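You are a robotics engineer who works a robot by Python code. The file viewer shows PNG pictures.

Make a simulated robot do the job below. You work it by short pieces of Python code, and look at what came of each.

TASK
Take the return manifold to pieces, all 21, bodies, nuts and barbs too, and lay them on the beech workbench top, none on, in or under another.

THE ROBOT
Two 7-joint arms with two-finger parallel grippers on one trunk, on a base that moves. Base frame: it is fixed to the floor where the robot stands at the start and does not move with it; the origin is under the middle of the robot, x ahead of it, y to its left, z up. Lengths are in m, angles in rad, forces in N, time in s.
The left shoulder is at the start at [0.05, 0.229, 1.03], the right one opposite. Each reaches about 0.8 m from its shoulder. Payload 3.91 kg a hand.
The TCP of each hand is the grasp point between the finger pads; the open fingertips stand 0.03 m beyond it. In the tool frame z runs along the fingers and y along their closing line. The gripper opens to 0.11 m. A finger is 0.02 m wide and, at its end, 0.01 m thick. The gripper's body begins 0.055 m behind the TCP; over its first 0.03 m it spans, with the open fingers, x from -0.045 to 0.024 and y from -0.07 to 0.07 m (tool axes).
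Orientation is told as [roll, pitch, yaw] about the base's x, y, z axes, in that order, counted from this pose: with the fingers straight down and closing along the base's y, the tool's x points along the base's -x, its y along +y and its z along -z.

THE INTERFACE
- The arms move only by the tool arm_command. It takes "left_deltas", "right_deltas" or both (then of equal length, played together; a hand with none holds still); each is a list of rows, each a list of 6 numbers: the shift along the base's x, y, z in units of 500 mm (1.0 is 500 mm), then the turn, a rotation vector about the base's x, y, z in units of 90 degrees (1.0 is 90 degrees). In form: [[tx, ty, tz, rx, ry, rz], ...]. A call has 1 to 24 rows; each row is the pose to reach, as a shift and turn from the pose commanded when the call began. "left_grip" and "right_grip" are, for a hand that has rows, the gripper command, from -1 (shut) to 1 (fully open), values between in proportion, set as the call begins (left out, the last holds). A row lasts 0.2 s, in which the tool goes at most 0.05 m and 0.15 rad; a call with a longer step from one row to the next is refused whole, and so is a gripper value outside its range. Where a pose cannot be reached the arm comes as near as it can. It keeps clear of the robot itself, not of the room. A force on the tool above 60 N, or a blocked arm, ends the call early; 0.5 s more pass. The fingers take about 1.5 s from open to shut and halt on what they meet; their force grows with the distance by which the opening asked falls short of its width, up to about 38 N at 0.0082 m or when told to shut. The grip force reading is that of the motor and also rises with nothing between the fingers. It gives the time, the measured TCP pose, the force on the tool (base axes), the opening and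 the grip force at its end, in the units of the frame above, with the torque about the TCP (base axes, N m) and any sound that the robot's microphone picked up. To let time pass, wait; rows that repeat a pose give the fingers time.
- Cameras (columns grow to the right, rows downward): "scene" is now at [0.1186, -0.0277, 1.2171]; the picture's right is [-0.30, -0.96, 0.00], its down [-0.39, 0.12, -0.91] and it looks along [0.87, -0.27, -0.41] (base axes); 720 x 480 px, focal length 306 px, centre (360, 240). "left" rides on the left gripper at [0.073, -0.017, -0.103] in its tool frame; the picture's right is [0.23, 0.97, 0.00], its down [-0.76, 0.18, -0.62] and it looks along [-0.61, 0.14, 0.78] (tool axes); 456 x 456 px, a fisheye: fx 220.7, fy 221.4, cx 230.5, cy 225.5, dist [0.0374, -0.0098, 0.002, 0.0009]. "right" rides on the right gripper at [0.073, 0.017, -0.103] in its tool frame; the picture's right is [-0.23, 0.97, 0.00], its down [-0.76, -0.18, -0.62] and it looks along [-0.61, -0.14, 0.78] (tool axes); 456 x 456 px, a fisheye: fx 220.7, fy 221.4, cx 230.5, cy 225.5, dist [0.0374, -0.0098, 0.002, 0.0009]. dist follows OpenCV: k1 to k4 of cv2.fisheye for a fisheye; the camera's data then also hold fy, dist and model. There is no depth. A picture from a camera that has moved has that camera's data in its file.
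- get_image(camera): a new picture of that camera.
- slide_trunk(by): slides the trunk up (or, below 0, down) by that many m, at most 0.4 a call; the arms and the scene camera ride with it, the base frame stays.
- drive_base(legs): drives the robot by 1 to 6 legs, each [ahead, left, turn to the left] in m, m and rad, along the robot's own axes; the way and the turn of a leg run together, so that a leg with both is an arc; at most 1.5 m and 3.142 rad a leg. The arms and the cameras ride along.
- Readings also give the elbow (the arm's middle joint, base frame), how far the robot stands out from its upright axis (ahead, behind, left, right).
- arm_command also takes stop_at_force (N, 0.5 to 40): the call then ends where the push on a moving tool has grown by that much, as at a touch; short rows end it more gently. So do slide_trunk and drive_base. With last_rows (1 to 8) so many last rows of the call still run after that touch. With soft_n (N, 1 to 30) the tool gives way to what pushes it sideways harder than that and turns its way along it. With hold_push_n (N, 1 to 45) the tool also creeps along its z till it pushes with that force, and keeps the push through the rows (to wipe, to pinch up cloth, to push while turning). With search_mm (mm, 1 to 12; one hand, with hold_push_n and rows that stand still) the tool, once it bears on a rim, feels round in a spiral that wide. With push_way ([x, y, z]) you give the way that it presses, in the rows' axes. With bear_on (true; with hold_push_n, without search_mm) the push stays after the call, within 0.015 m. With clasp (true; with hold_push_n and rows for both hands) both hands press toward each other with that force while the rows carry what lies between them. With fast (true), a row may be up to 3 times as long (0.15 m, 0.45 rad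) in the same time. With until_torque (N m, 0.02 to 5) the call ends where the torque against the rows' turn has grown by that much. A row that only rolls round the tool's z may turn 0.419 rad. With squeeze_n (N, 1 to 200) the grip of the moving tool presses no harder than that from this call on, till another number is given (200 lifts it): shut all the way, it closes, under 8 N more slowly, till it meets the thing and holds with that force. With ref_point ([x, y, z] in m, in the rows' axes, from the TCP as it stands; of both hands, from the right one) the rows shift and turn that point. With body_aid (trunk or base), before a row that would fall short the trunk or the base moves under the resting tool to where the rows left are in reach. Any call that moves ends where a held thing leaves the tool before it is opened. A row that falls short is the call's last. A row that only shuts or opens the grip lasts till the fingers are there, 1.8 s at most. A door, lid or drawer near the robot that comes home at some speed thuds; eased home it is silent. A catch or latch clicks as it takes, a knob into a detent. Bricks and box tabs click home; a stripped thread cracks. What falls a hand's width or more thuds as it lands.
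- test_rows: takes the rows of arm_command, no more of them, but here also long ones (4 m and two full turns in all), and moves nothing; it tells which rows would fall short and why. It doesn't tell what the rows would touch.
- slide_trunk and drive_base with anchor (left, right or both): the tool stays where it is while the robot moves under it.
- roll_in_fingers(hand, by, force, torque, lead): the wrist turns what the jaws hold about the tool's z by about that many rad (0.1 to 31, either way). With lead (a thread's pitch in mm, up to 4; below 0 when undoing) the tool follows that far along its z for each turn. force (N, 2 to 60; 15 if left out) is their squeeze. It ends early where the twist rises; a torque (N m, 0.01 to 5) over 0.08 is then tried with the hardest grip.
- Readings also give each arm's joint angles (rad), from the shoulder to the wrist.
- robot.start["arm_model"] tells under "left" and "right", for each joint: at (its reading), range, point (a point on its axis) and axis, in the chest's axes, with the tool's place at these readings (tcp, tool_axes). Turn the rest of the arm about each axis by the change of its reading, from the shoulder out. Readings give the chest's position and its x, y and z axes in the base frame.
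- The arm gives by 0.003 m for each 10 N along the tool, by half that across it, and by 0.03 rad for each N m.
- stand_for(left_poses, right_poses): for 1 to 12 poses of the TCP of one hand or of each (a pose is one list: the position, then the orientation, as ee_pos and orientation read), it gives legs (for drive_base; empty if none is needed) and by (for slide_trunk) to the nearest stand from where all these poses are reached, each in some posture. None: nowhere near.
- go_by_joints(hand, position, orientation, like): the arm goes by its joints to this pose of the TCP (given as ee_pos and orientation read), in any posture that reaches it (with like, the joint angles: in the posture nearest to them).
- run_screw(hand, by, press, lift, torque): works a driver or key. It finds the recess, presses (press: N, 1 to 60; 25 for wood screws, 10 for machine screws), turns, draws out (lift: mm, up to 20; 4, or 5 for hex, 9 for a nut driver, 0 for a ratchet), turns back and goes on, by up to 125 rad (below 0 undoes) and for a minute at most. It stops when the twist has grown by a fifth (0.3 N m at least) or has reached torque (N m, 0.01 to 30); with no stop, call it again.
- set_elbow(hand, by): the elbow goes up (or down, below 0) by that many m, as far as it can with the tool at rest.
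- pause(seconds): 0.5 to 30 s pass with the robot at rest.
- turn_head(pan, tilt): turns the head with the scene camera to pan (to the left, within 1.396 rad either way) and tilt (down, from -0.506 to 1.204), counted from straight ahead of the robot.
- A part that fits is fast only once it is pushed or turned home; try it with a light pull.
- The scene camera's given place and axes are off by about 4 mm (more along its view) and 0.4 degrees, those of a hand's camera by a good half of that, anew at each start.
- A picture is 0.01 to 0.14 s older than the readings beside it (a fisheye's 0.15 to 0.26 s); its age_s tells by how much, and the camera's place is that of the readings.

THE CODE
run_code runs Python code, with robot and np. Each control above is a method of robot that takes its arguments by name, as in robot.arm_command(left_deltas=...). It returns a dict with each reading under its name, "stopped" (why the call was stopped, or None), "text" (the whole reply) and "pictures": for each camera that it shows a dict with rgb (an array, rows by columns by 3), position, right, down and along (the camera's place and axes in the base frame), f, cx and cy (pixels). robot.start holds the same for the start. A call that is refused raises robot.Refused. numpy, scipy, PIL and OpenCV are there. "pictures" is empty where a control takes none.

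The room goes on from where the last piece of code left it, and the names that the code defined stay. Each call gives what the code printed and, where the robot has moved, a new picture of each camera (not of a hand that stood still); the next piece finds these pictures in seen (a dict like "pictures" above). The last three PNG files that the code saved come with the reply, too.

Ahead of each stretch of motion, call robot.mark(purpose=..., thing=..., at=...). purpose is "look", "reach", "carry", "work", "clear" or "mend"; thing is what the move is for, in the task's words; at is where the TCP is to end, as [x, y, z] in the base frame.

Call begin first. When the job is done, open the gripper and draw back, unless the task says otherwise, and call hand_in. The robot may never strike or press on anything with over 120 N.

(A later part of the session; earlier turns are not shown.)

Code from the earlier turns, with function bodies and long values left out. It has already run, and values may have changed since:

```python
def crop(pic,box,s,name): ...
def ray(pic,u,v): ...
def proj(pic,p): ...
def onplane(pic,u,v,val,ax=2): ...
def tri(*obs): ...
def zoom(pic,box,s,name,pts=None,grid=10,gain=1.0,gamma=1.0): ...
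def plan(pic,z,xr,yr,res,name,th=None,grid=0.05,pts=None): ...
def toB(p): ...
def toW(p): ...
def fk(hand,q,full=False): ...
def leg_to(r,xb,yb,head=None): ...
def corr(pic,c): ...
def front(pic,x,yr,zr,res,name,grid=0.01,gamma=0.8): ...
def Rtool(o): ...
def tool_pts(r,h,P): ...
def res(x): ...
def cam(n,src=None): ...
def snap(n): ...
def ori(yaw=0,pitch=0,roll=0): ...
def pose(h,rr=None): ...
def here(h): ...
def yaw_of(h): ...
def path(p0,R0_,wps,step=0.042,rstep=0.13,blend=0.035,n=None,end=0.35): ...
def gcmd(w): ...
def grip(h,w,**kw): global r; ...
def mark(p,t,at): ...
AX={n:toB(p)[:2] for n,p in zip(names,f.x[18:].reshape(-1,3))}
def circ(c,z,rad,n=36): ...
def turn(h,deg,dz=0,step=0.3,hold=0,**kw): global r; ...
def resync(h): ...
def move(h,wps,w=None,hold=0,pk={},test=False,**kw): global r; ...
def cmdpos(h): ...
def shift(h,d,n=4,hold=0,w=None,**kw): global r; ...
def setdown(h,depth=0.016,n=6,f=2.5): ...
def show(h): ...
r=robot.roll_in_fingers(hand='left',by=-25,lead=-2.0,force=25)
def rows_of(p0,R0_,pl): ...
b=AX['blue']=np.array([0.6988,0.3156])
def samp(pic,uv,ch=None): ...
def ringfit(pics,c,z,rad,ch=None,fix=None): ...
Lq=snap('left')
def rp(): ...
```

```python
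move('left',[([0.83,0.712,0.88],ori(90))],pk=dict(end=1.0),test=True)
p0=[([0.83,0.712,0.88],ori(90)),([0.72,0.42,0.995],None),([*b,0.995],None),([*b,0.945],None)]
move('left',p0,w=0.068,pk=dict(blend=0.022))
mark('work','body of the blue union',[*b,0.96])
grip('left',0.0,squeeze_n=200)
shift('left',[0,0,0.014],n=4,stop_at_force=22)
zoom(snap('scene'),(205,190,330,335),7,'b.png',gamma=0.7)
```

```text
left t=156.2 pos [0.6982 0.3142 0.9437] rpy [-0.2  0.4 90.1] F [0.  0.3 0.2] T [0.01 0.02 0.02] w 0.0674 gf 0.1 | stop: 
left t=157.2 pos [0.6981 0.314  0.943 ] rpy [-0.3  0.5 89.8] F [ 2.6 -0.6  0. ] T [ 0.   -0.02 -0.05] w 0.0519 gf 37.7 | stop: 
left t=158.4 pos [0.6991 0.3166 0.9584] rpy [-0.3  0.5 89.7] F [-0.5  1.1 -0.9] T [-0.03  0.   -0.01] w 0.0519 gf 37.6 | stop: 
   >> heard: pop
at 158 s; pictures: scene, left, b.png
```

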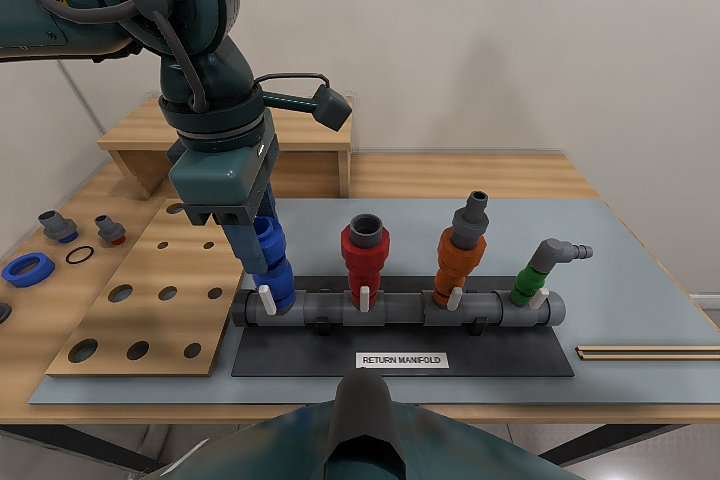

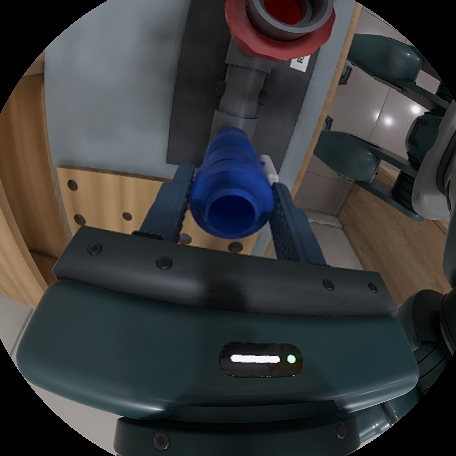

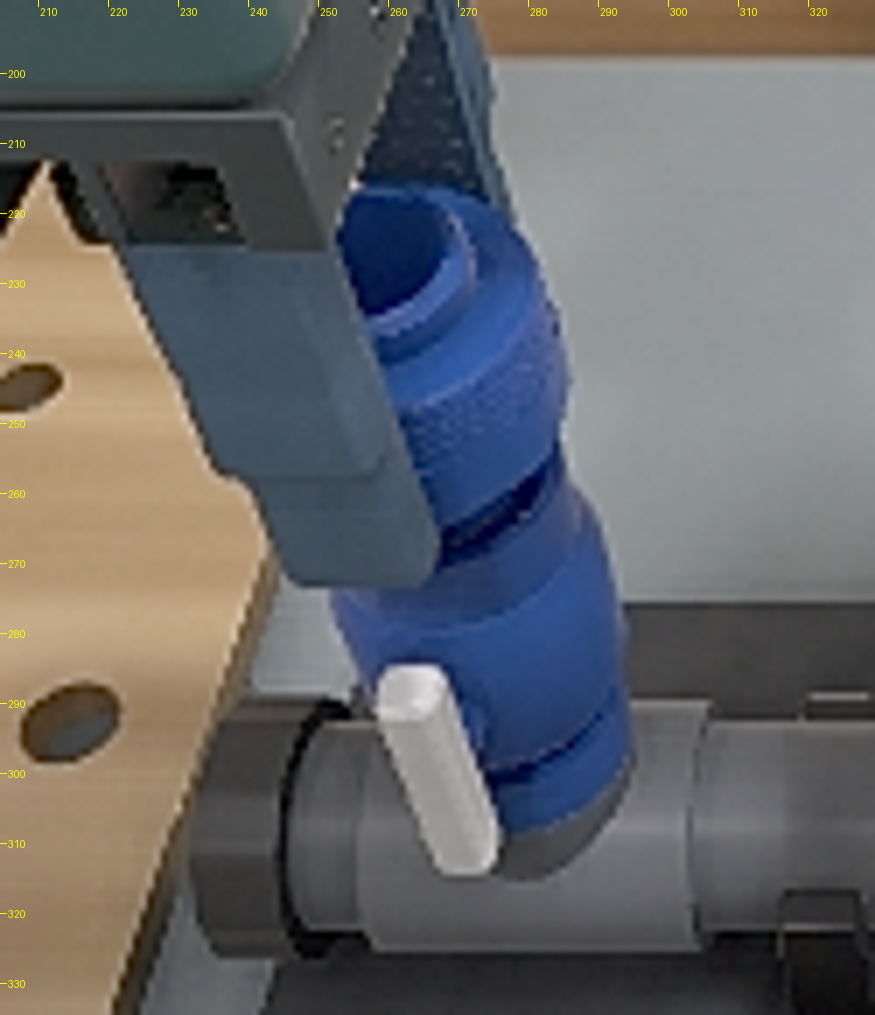

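```python
mark('carry','body of the blue union',[0.625,0.765,0.81])
wp=[([*b,0.99],None),([0.66,0.55,0.955],None),([0.625,0.765,0.885],None),([0.625,0.765,0.820],None)]
print(move('left',wp,test=True))
move('left',wp,pk=dict(blend=0.018))
print('elbow',toB(r['left_elbow']))
if setdown('left',0.02):
    mark('clear','body of the blue union',[0.625,0.765,0.89]); grip('left',0.066)
zoom(snap('scene'),(225,215,410,335),7,'b.png',gamma=0.7,pts=[circ(b,0.911,0.021),circ(b,0.897,0.021)])
```

```text
(15, 'every row is in reach')
left t=161.7 pos [0.6245 0.7654 0.8178] rpy [-0.3  0.5 89.7] F [-0.1 -0.3 -0.5] T [ 0.04 -0.02 -0.01] w 0.0519 gf 37.7 | stop: 
elbow [0.3227 0.7391 0.9949]
left t=163.3 pos [0.6231 0.7653 0.8081] rpy [-0.3  0.5 89.7] F [-0.4 -0.7  0.6] T [ 0.   -0.01  0.01] w 0.0519 gf 37.9 | stop: stopped in row 6 (left hand): the force on the tool changed by as much as was asked; the commanded pose now lies on the row's line, as far along as the tool got
left t=163.9 pos [0.623  0.7653 0.8081] rpy [-0.3  0.5 89.7] F [-0.1  0.1 -0.1] T [ 0.03 -0.01  0.  ] w 0.0659 gf 0.1 | stop:
at 164 s; pictures: scene, left, b.png
```

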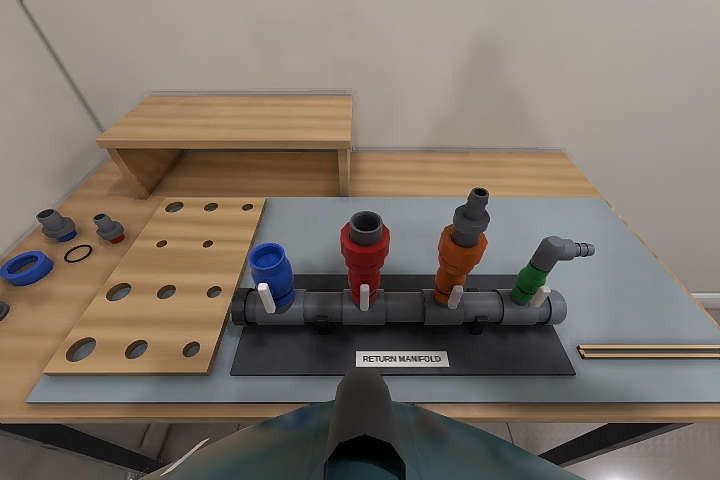

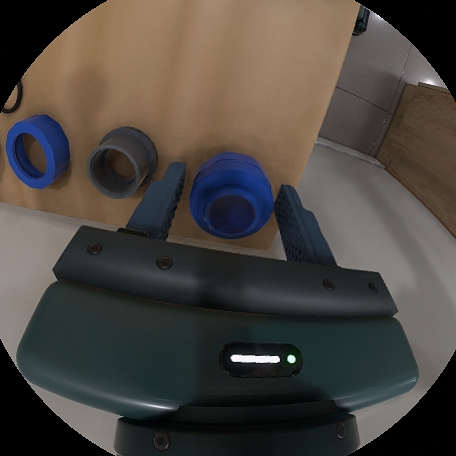

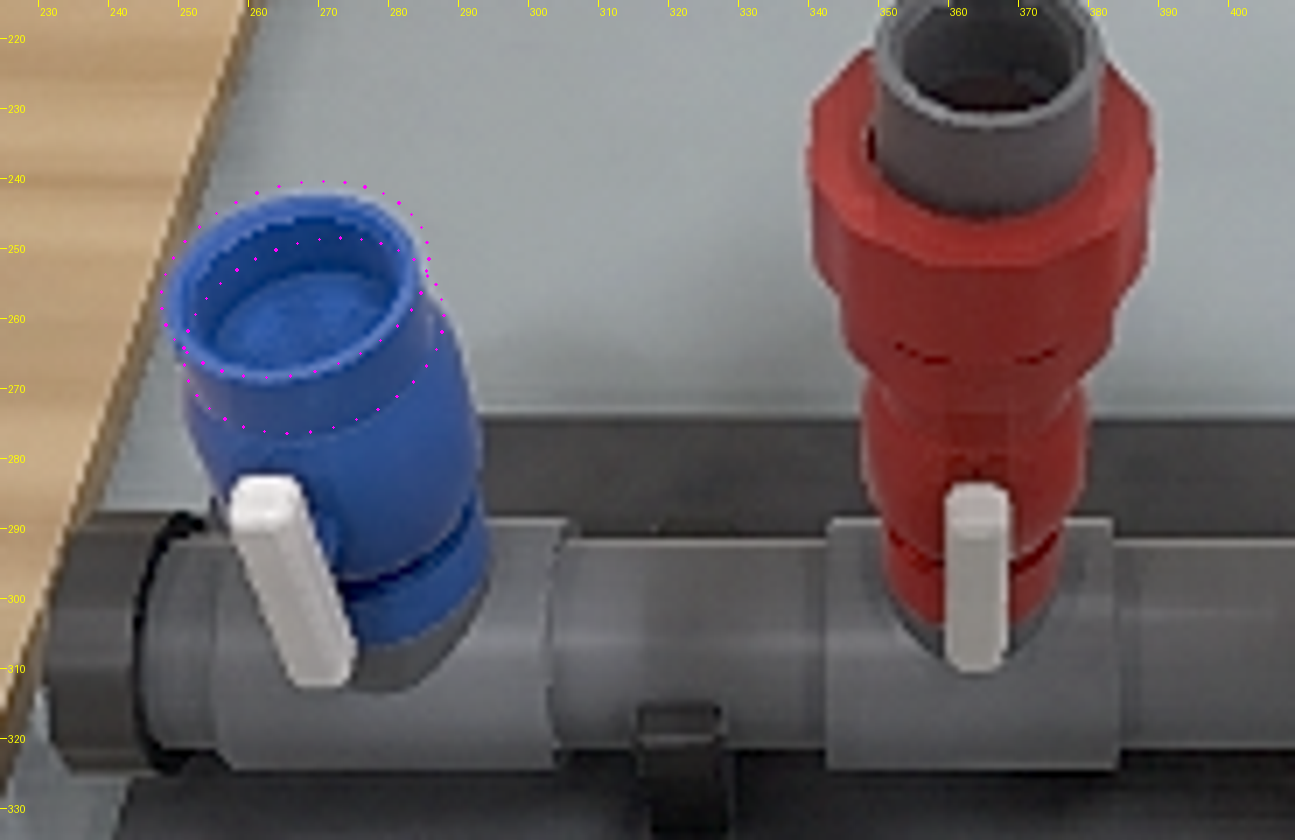

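```python
c=AX['red']=np.array([0.7002,0.2062])
wp=[([0.625,0.765,0.895],ori(90)),([0.68,0.42,1.015],None),([*c,1.015],None),([*c,0.956],None)]
print(move('left',wp+[([*c,0.956],ori(180)),([*c,0.956],ori(270))],test=True))
print(r['chest position'],r['trunk travel left (down, up)'])
```

```text
(43, 'every row is in reach')
[0.3903, 0.1397, 1.0227] [-0.243, 0.26]
at 164 s; pictures: scene
```

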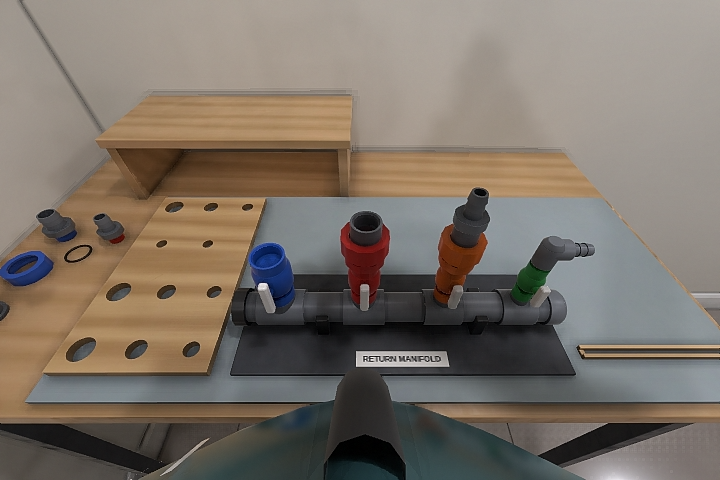

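```python
mark('reach','union nut of the red branch',[*c,0.956])
move('left',wp,w=0.07,pk=dict(blend=0.022))
Lp=snap('left')
zoom(Lp,(160,130,300,260),7,'a.png',pts=[circ(c,0.961,0.0165),circ(c,0.945,0.0255),circ(c,0.921,0.0255)],gamma=0.7)
```

```text
left t=168.2 pos [0.702  0.2052 0.9539] rpy [ 0.2 -0.1 90.3] F [-0.2  0.1  0.6] T [0.   0.   0.02] w 0.07 gf 0.1 | stop:
at 168 s; pictures: scene, left, a.png
```

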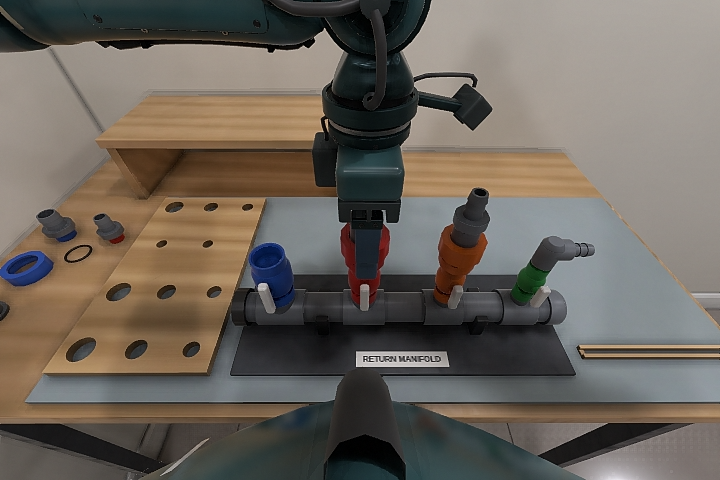

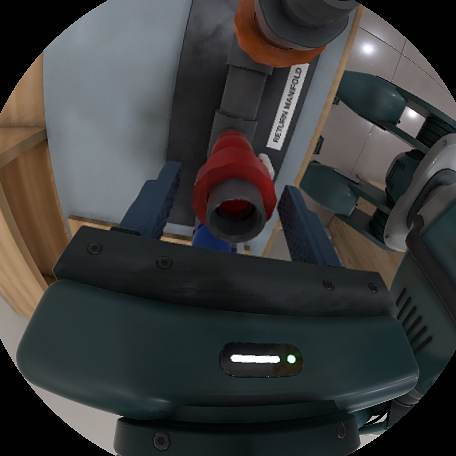

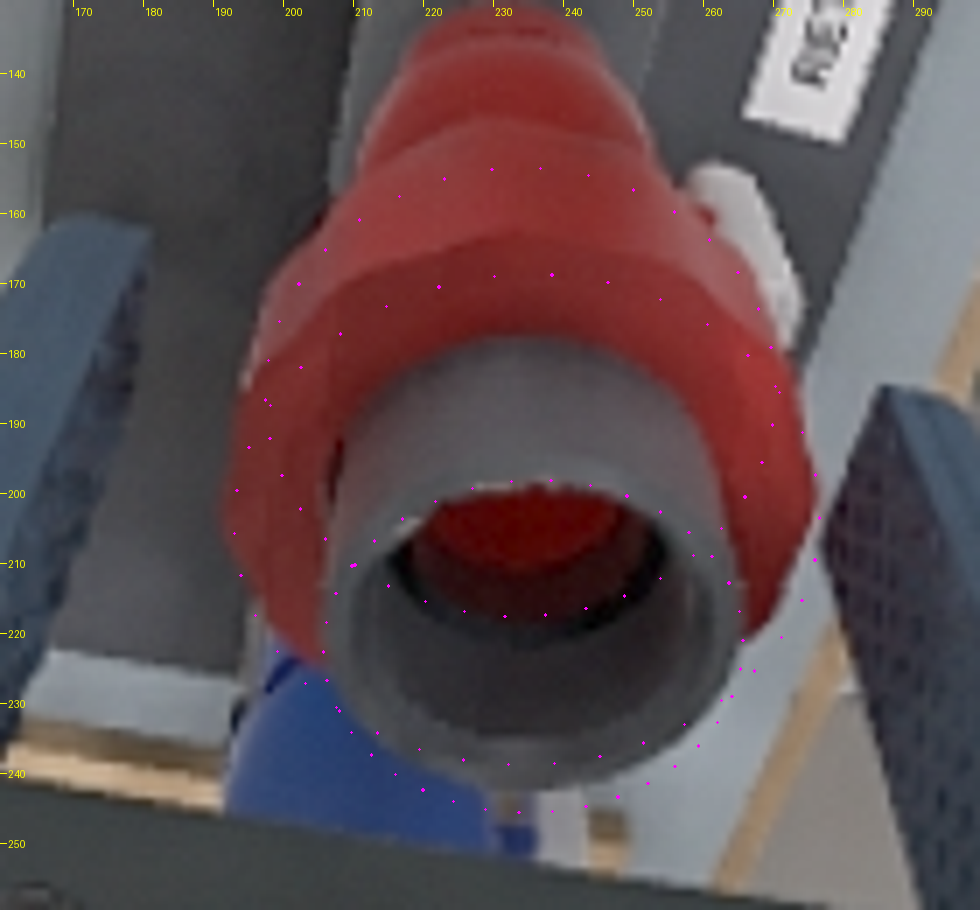

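```python
mark('work','union nut of the red branch',[*c,0.968])
r=robot.roll_in_fingers(hand='left',by=-28,lead=-2.0,force=25); show('left'); resync('left')
print(r['left_joint angles'])
zoom(snap('scene'),(300,150,430,330),6,'b.png',gamma=0.7)
zoom(snap('left'),(140,120,320,280),5,'a.png',gamma=0.7)
```

```text
left t=229.8 pos [0.7    0.2055 0.9615] rpy [  0.3  -0.3 -69.7] F [0.9 1.5 0.1] T [-0.01 -0.01  0.  ] w 0.0664 gf 0.1 | stop: 
   >> fingers rolled: -16.057
   >> strokes: 6
[2.648, 0.042, -2.248, 1.874, -0.483, 1.021, 3.011]
at 230 s; pictures: scene, left, b.png, a.png
```

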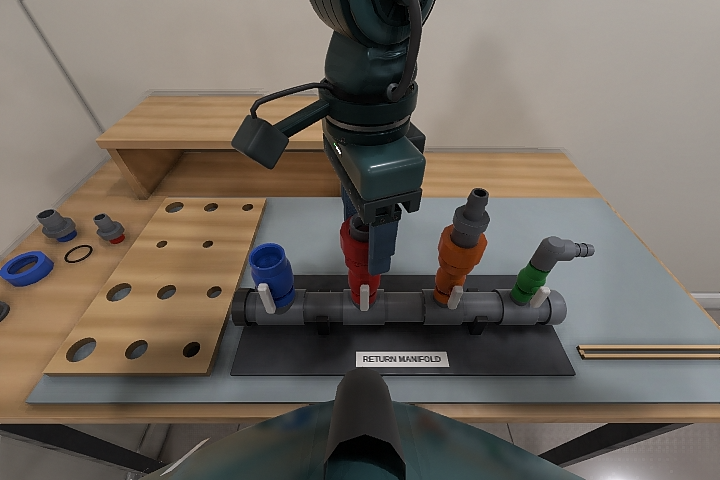

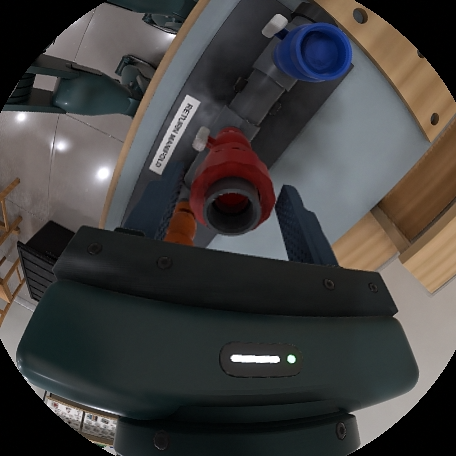

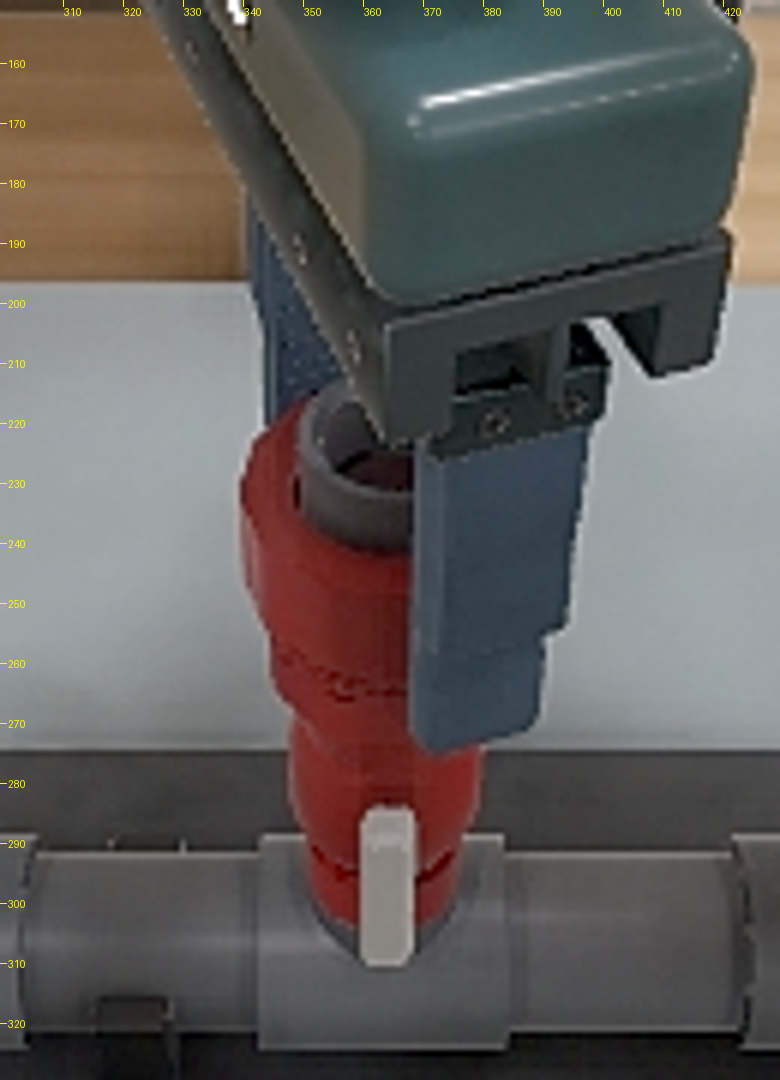

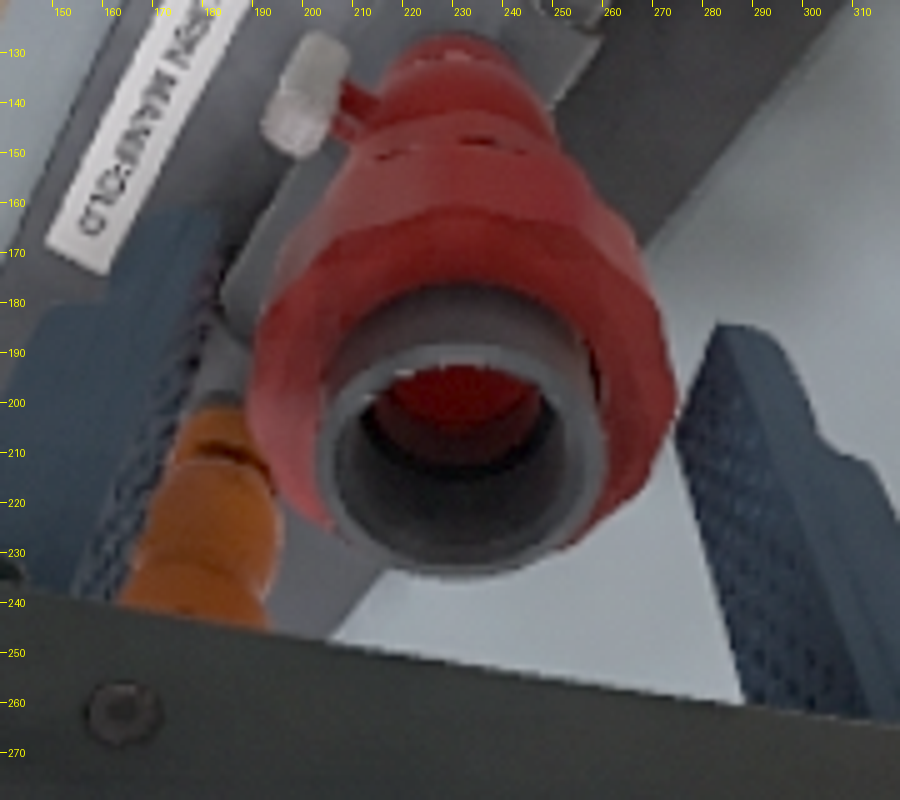

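```python
r=robot.roll_in_fingers(hand='left',by=-12,lead=-2.0,force=25); show('left'); resync('left')
print(r['left_joint angles'])
zoom(snap('scene'),(300,150,430,330),6,'b.png',gamma=0.7)
```

```text
left t=246.4 pos [0.7001 0.206  0.9659] rpy [  0.2  -0.2 -69.7] F [-0.6  0.1  0.1] T [-0.02 -0.01  0.  ] w 0.0523 gf 22.0 | stop: it has come off its thread and is still held
   >> fingers rolled: -3.142
   >> strokes: 2
   >> stopped: it has come off its thread and is still held
[2.648, 0.054, -2.234, 1.862, -0.487, 1.045, 3.012]
at 246 s; pictures: scene, left, b.png
```

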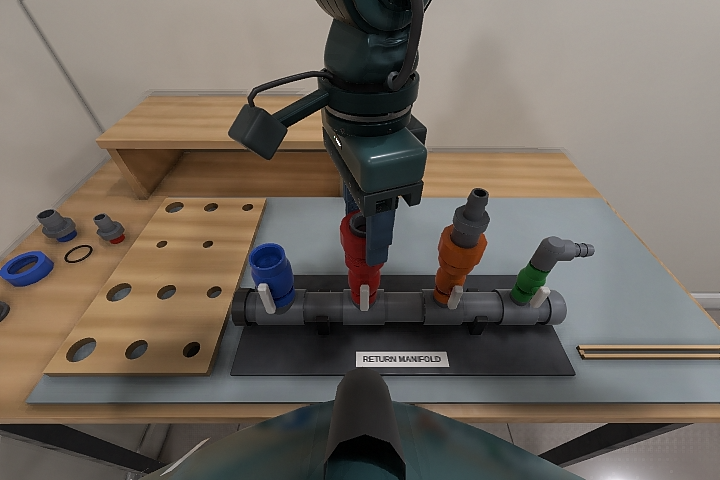

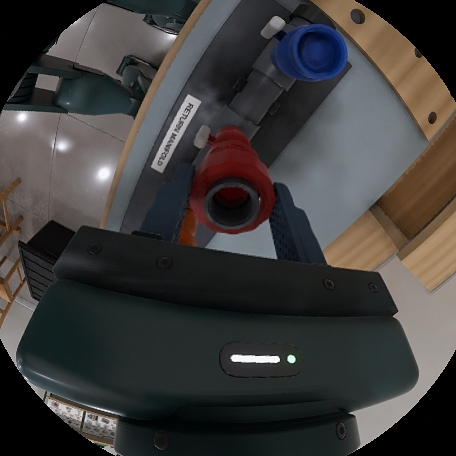

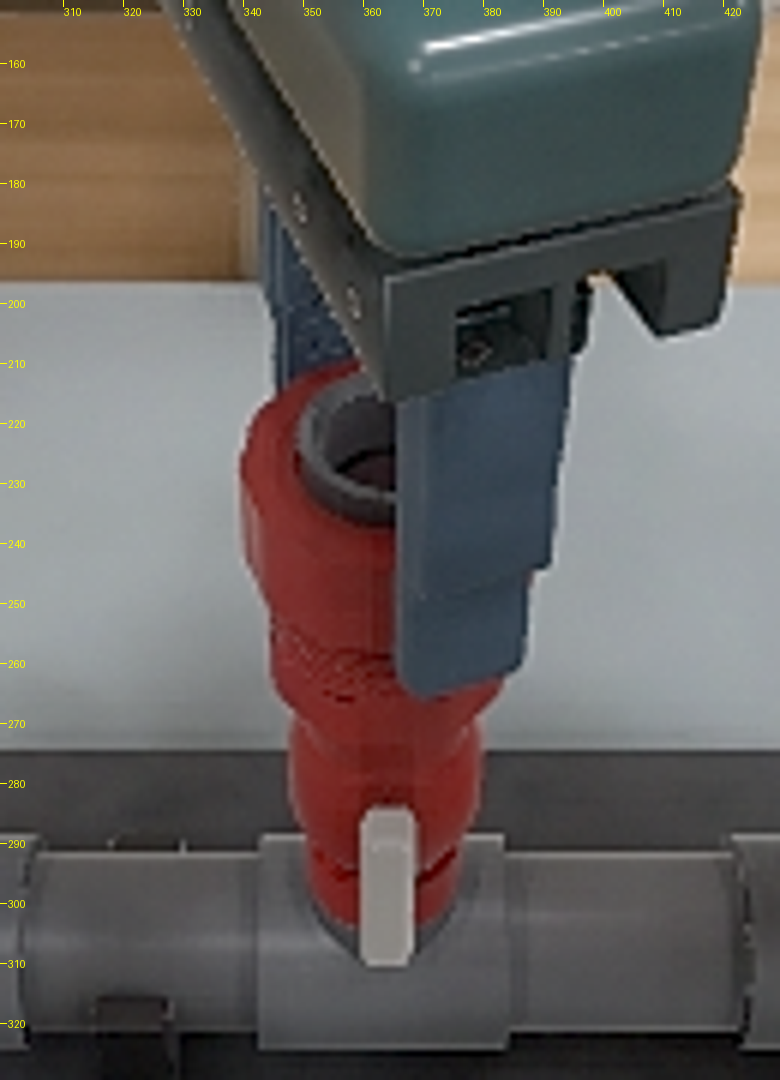

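```python
mark('carry','union nut of the red branch',[0.783,0.661,0.792])
shift('left',[0,0,0.044],n=7)
wp=[([0.705,0.33,1.01],ori(225)),([0.745,0.50,0.96],ori(145)),([0.783,0.661,0.88],ori(90)),([0.783,0.661,0.800],None)]
t=move('left',wp,test=True,pk=dict(rstep=0.145)); print(t)
if 'every row' in t[1]:
    move('left',wp,pk=dict(rstep=0.145,blend=0.025))
    if setdown('left',0.018):
        mark('clear','union nut of the red branch',[0.783,0.661,0.87]); grip('left',0.064)
Sp=snap('scene')
zoom(Sp,(330,200,400,290),12,'a.png',gamma=0.7,pts=[circ(c,0.961,0.0165),circ(c,0.938,0.0205),circ(c,0.932,0.0215),circ(c,0.907,0.023)])
```

```text
left t=248.3 pos [0.699  0.2054 1.0109] rpy [  0.2  -0.2 -69.8] F [ 1.1 -0.3  1. ] T [-0.02 -0.   -0.02] w 0.0522 gf 37.4 | stop: 
(28, 'every row is in reach')
left t=254.7 pos [0.784  0.661  0.7992] rpy [-0.2 -0.3 90.6] F [ 0.4 -0.2  0.5] T [ 0.   -0.01 -0.04] w 0.0522 gf 37.3 | stop: 
left t=256.2 pos [0.7826 0.6609 0.7913] rpy [-0.3 -0.2 90.1] F [ 0.2 -1.   0.9] T [-0.03 -0.01  0.02] w 0.0522 gf 37.2 | stop: stopped in row 5 (left hand): the force on the tool changed by as much as was asked; the commanded pose now lies on the row's line, as far along as the tool got
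left t=256.9 pos [0.7826 0.6609 0.7912] rpy [-0.2 -0.2 90.1] F [-0.7 -0.3  0.5] T [ 0.01 -0.01 -0.01] w 0.0639 gf 0.1 | stop:
at 257 s; pictures: scene, left, a.png
```

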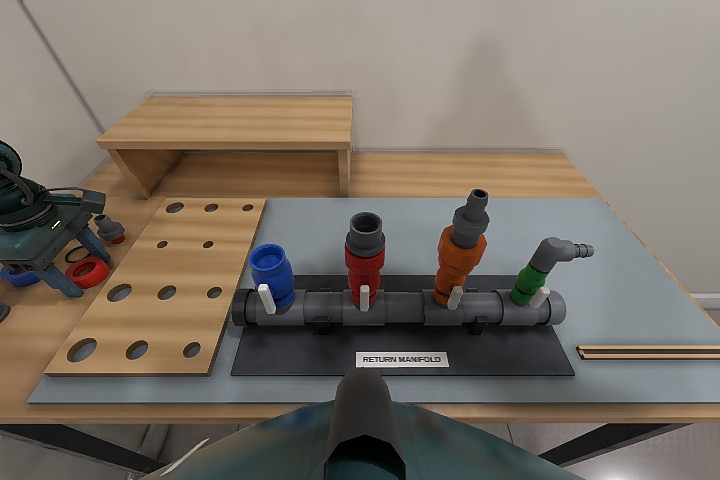

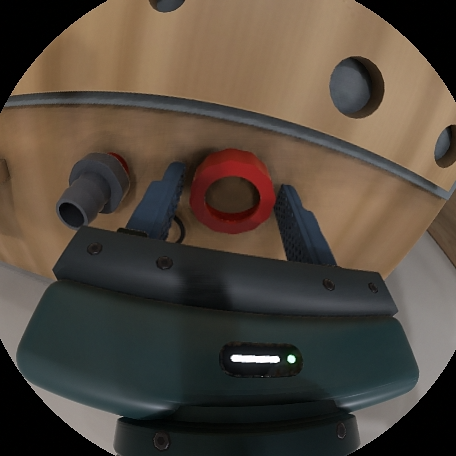

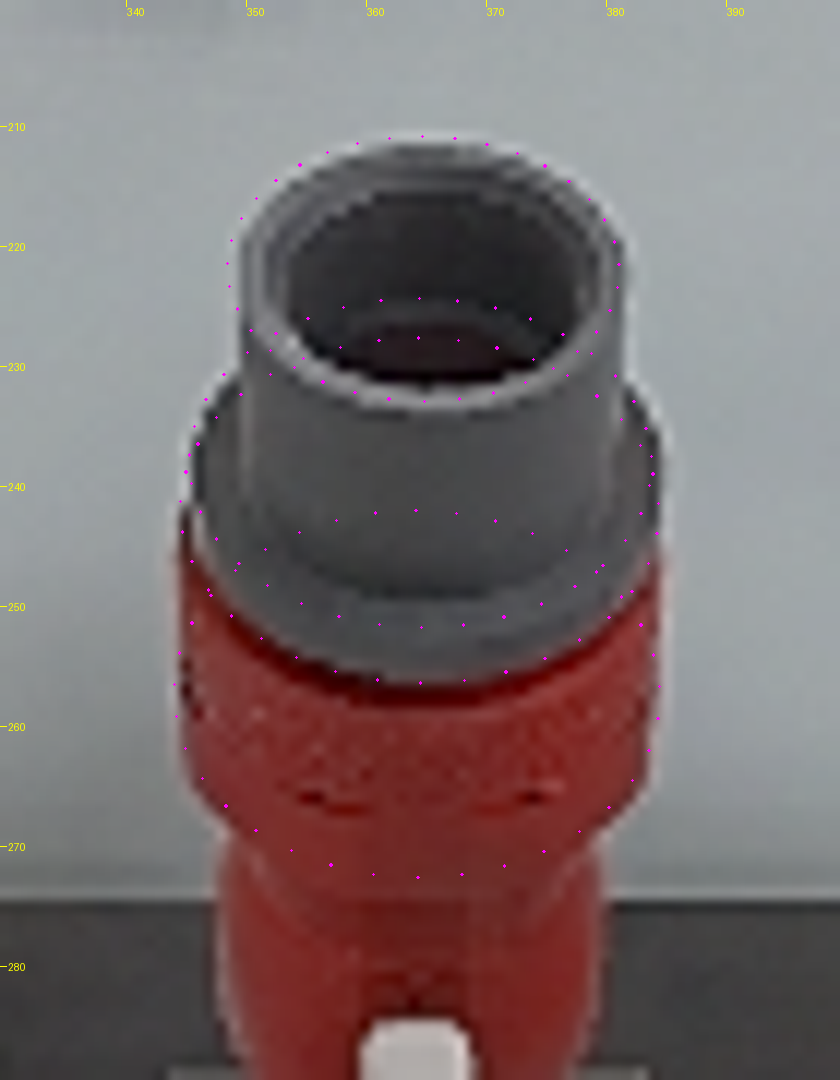

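```python
c=AX['red']=np.array([0.700,0.2058])
mark('reach','tail of the red union',[*c,0.973])
move('left',[([0.783,0.661,0.87],ori(90)),([0.72,0.36,1.012],None),([*c,1.012],None),([*c,0.973],None)],pk=dict(blend=0.02,end=0.2))
mark('carry','tail of the red union',[0.708,0.661,0.80])
grip('left',0.0)
if 0.029<r['left_gripper_width']<0.035:
    shift('left',[0,0,0.012],n=3,stop_at_force=15)
    if not r['stopped']:
        move('left',[([*c,1.0],None),([0.705,0.42,0.98],None),([0.708,0.661,0.87],None),([0.708,0.661,0.806],None)],pk=dict(blend=0.025))
        if setdown('left',0.018):
            mark('clear','tail of the red union',[0.708,0.661,0.87]); grip('left',0.050)
Sp=snap('scene')
zoom(Sp,(330,215,400,290),14,'a.png',gamma=0.7,pts=[circ(c,0.931,0.0215),circ(c,0.9325,0.016)])
print(ringfit([Sp],c,0.9325,0.016,ch=0))
```

```text
left t=260.4 pos [0.7014 0.206  0.9737] rpy [ 0.2  0.3 90. ] F [-0.9  0.6  0.1] T [-0.02  0.01 -0.03] w 0.0639 gf 0.1 | stop: 
left t=261.4 pos [0.7014 0.206  0.9737] rpy [ 0.2  0.3 90. ] F [0.6 0.2 1. ] T [ 0.04  0.02 -0.01] w 0.0319 gf 38.2 | stop: 
left t=262.5 pos [0.6993 0.2054 0.9855] rpy [ 0.2  0.3 90. ] F [ 0.1  0.  -0.6] T [ 0.   -0.01  0.  ] w 0.0319 gf 37.9 | stop: 
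left t=266.0 pos [0.707  0.6607 0.8055] rpy [ 0.2  0.3 90. ] F [-0.4 -0.4 -0.3] T [-0.03 -0.01 -0.04] w 0.0319 gf 38.2 | stop: 
left t=267.4 pos [0.7084 0.6605 0.7976] rpy [ 0.2  0.3 90. ] F [-0.5 -0.5  0.1] T [0.02 0.   0.03] w 0.0319 gf 38.2 | stop: stopped in row 5 (left hand): the force on the tool changed by as much as was asked; the commanded pose now lies on the row's line, as far along as the tool got
left t=267.9 pos [0.7083 0.6605 0.7976] rpy [ 0.2  0.3 90. ] F [ 0.1 -0.3  0.1] T [ 0.   -0.02 -0.01] w 0.0502 gf 0.0 | stop: 
(array([0.7006, 0.2062, 0.9313, 0.0153]), np.float64(34.26869354253872))
at 268 s; pictures: scene, left, a.png
```

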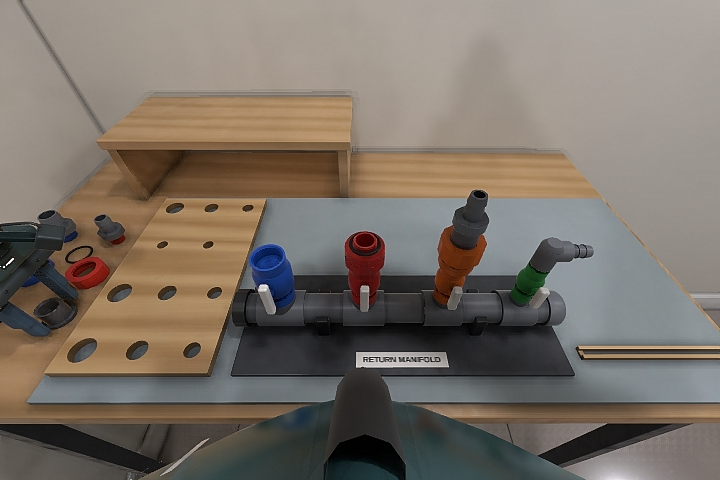

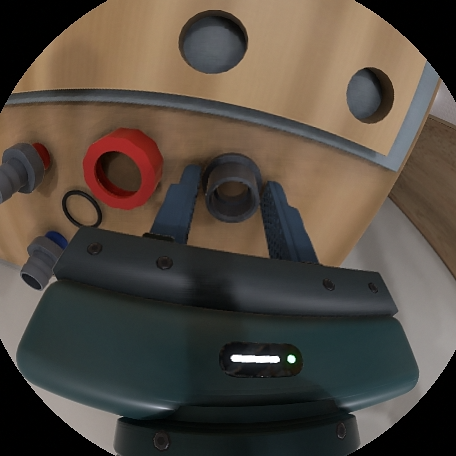

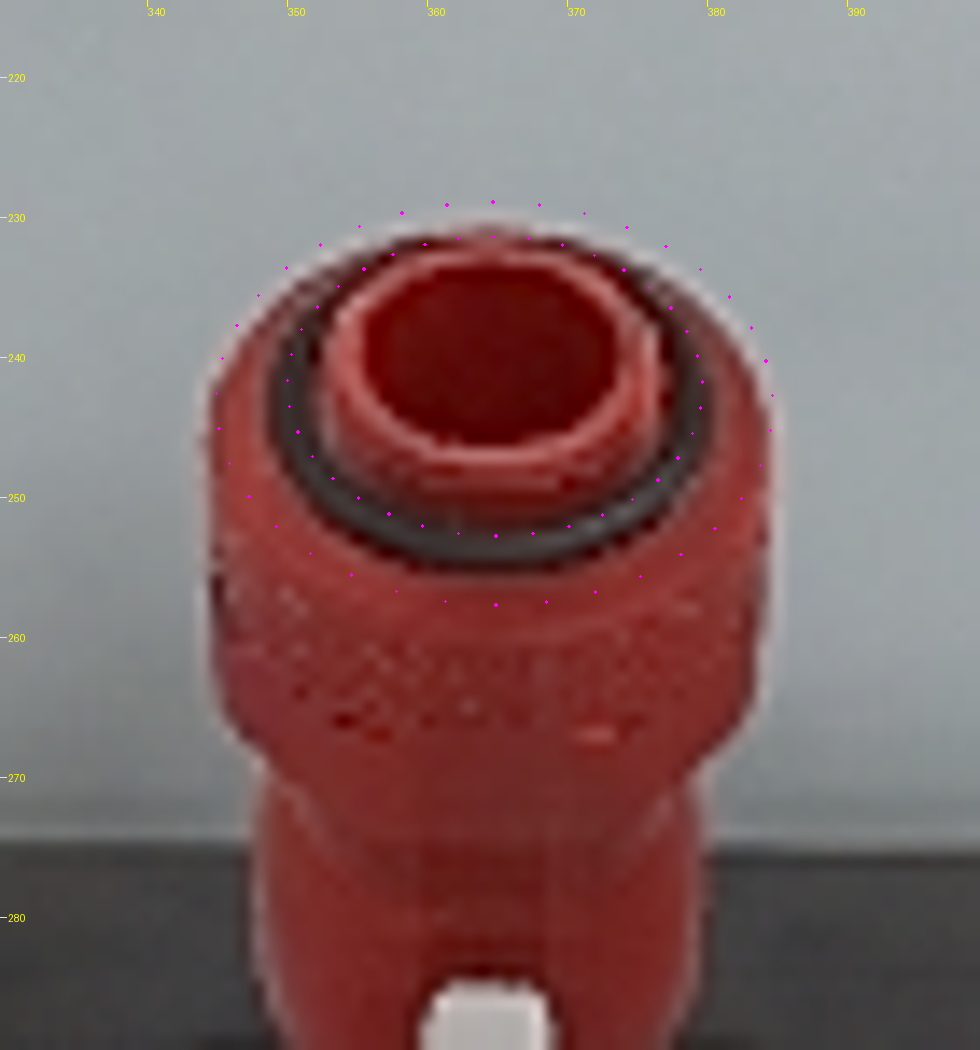

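```python
mark('reach','O-ring of the red union',[*c,0.961])
move('left',[([0.708,0.661,0.87],ori(90)),([0.70,0.36,0.995],None),([*c,0.995],None),([*c,0.968],None)],w=0.0395,hold=1,pk=dict(blend=0.018,end=0.2))
Lp=snap('left'); x,fv=ringfit([Lp],c,0.931,0.0155,ch=0); print(x,here('left'))
zoom(Lp,(175,135,290,230),9,'a.png',gamma=0.7,pts=[circ(x[:2],x[2],x[3])])
```

```text
left t=271.6 pos [0.699  0.2055 0.9687] rpy [ 0.1 -0.3 90.1] F [ 0.  -0.8 -0.2] T [-0.02  0.01 -0.01] w 0.0392 gf 0.1 | stop: 
[0.6998 0.2054 0.9333 0.0152] [0.699  0.2055 0.9687]
at 272 s; pictures: scene, left, a.png
```

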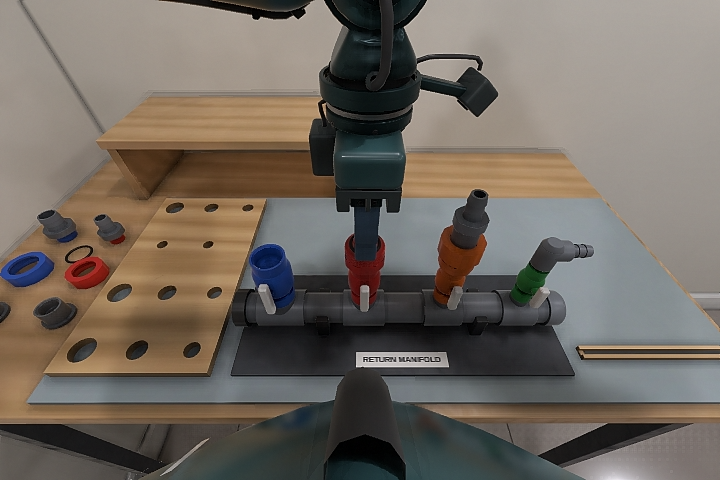

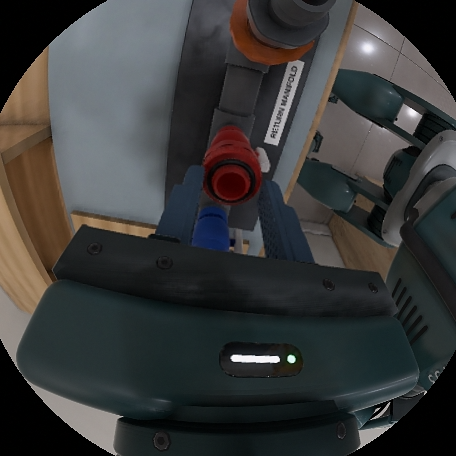

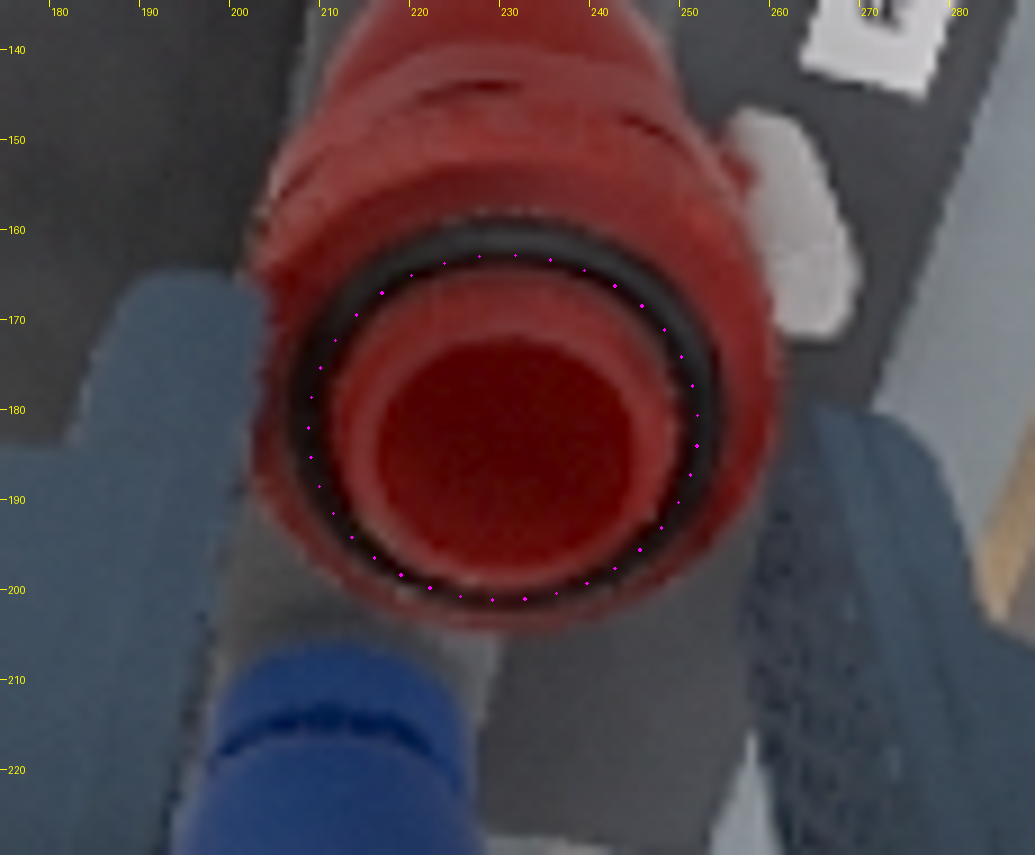

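```python
shift('left',[0,0,-0.013],n=8,stop_at_force=2.0)
if r['stopped']:
    mark('work','O-ring of the red union',[*c,0.975])
    grip('left',0.0,squeeze_n=12)
    if 0.031<r['left_gripper_width']<0.036:
        shift('left',[0,0,0.016],n=4)
Lq=snap('left'); zoom(Lq,(175,135,290,230),9,'a.png',gamma=0.7)
```

```text
left t=273.4 pos [0.6997 0.2049 0.9615] rpy [ 0.1 -0.3 90.1] F [0.5 0.4 0.3] T [ 0.02 -0.05  0.02] w 0.0388 gf 0.0 | stop: stopped in row 7 (left hand): the force on the tool changed by as much as was asked; the commanded pose now lies on the row's line, as far along as the tool got
left t=274.3 pos [0.6997 0.2048 0.9616] rpy [ 0.1 -0.3 90.1] F [ 0.  -0.2 -0.3] T [-0.01 -0.   -0.03] w 0.0344 gf 9.7 | stop: 
left t=275.4 pos [0.7    0.2063 0.978 ] rpy [ 0.1 -0.3 90.1] F [-0.3 -0.6  0.1] T [-0.01 -0.01 -0.02] w 0.0344 gf 10.5 | stop:
at 275 s; pictures: scene, left, a.png
```

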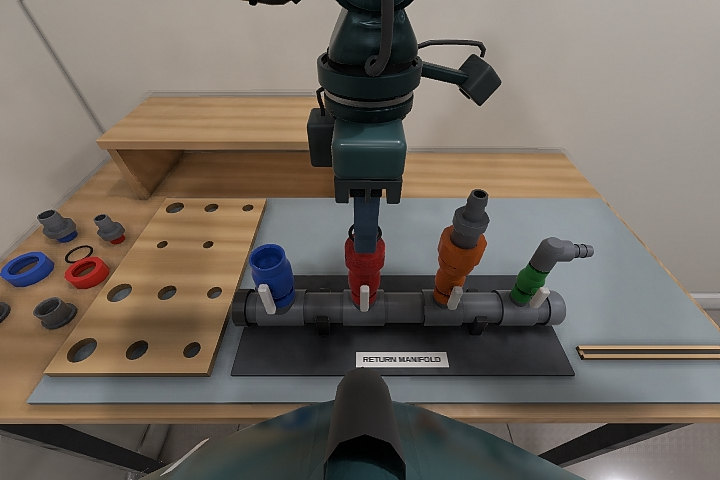

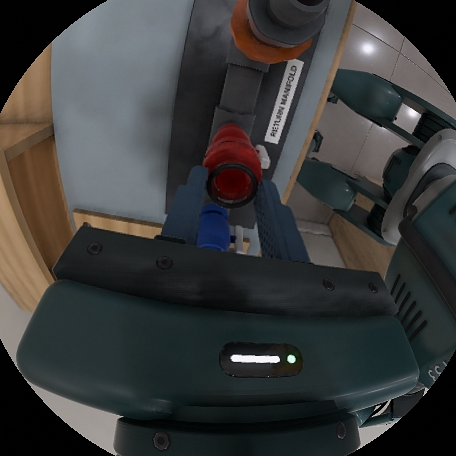

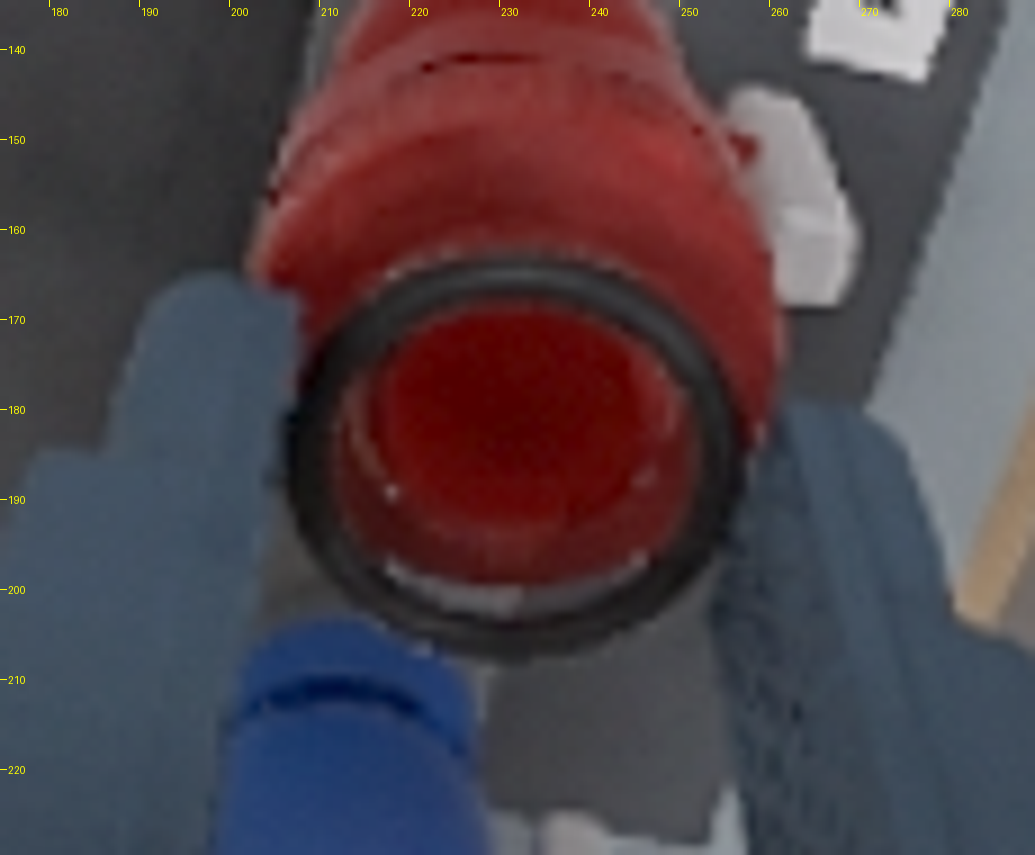

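```python
mark('carry','O-ring of the red union',[0.746,0.712,0.791])
move('left',[([*c,0.992],None),([0.715,0.42,0.975],None),([0.746,0.712,0.87],None),([0.746,0.712,0.797],None)],pk=dict(blend=0.025))
assert 0.032<r['left_gripper_width']<0.036
assert setdown('left',0.014,f=2.0)
mark('clear','O-ring of the red union',[0.746,0.712,0.87]); grip('left',0.046)
zoom(snap('left'),(60,60,400,260),3,'a.png',gamma=0.7)
mark('reach','body of the red union',[*c,0.939])
move('left',[([0.746,0.712,0.87],ori(90)),([0.712,0.40,0.985],None),([*c,0.985],None),([*c,0.939],None)],w=0.060,pk=dict(blend=0.018,end=0.2))
mark('work','body of the red union',[*c,0.955])
grip('left',0.0,squeeze_n=200)
assert 0.041<r['left_gripper_width']<0.048
shift('left',[0,0,0.014],n=4,stop_at_force=22)
zoom(snap('scene'),(310,190,420,335),6,'b.png',gamma=0.7)
```

```text
left t=279.0 pos [0.7491 0.7135 0.7949] rpy [ 0.1 -0.3 90.1] F [0.3 0.2 0.7] T [ 0.04  0.01 -0.01] w 0.0344 gf 9.8 | stop: 
left t=280.4 pos [0.7463 0.7136 0.7903] rpy [ 0.1 -0.3 90.1] F [ 0.8 -0.8 -0.3] T [-0.03  0.03 -0.02] w 0.0344 gf 10.1 | stop: stopped in row 4 (left hand): the force on the tool changed by as much as was asked; the commanded pose now lies on the row's line, as far along as the tool got
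left t=280.9 pos [0.7463 0.7137 0.7903] rpy [ 0.1 -0.3 90.1] F [ 0.5 -0.4  0.1] T [-0.    0.01 -0.01] w 0.0463 gf 0.1 | stop: 
left t=284.7 pos [0.6988 0.2052 0.9412] rpy [-0.1  0.3 90.1] F [-0.1  0.1  0.2] T [ 0.01  0.01 -0.03] w 0.0605 gf 0.0 | stop: 
left t=285.8 pos [0.6991 0.2052 0.9411] rpy [-0.1  0.3 90.1] F [0.3 0.1 0.4] T [ 0.01  0.02 -0.01] w 0.0448 gf 37.8 | stop: 
left t=287.0 pos [0.6995 0.2058 0.9539] rpy [-0.1  0.3 90.1] F [ 0.4  0.3 -0.7] T [-0.01  0.01 -0.01] w 0.0448 gf 38.2 | stop: 
   >> heard: pop, pop
at 287 s; pictures: scene, left, a.png, b.png
```

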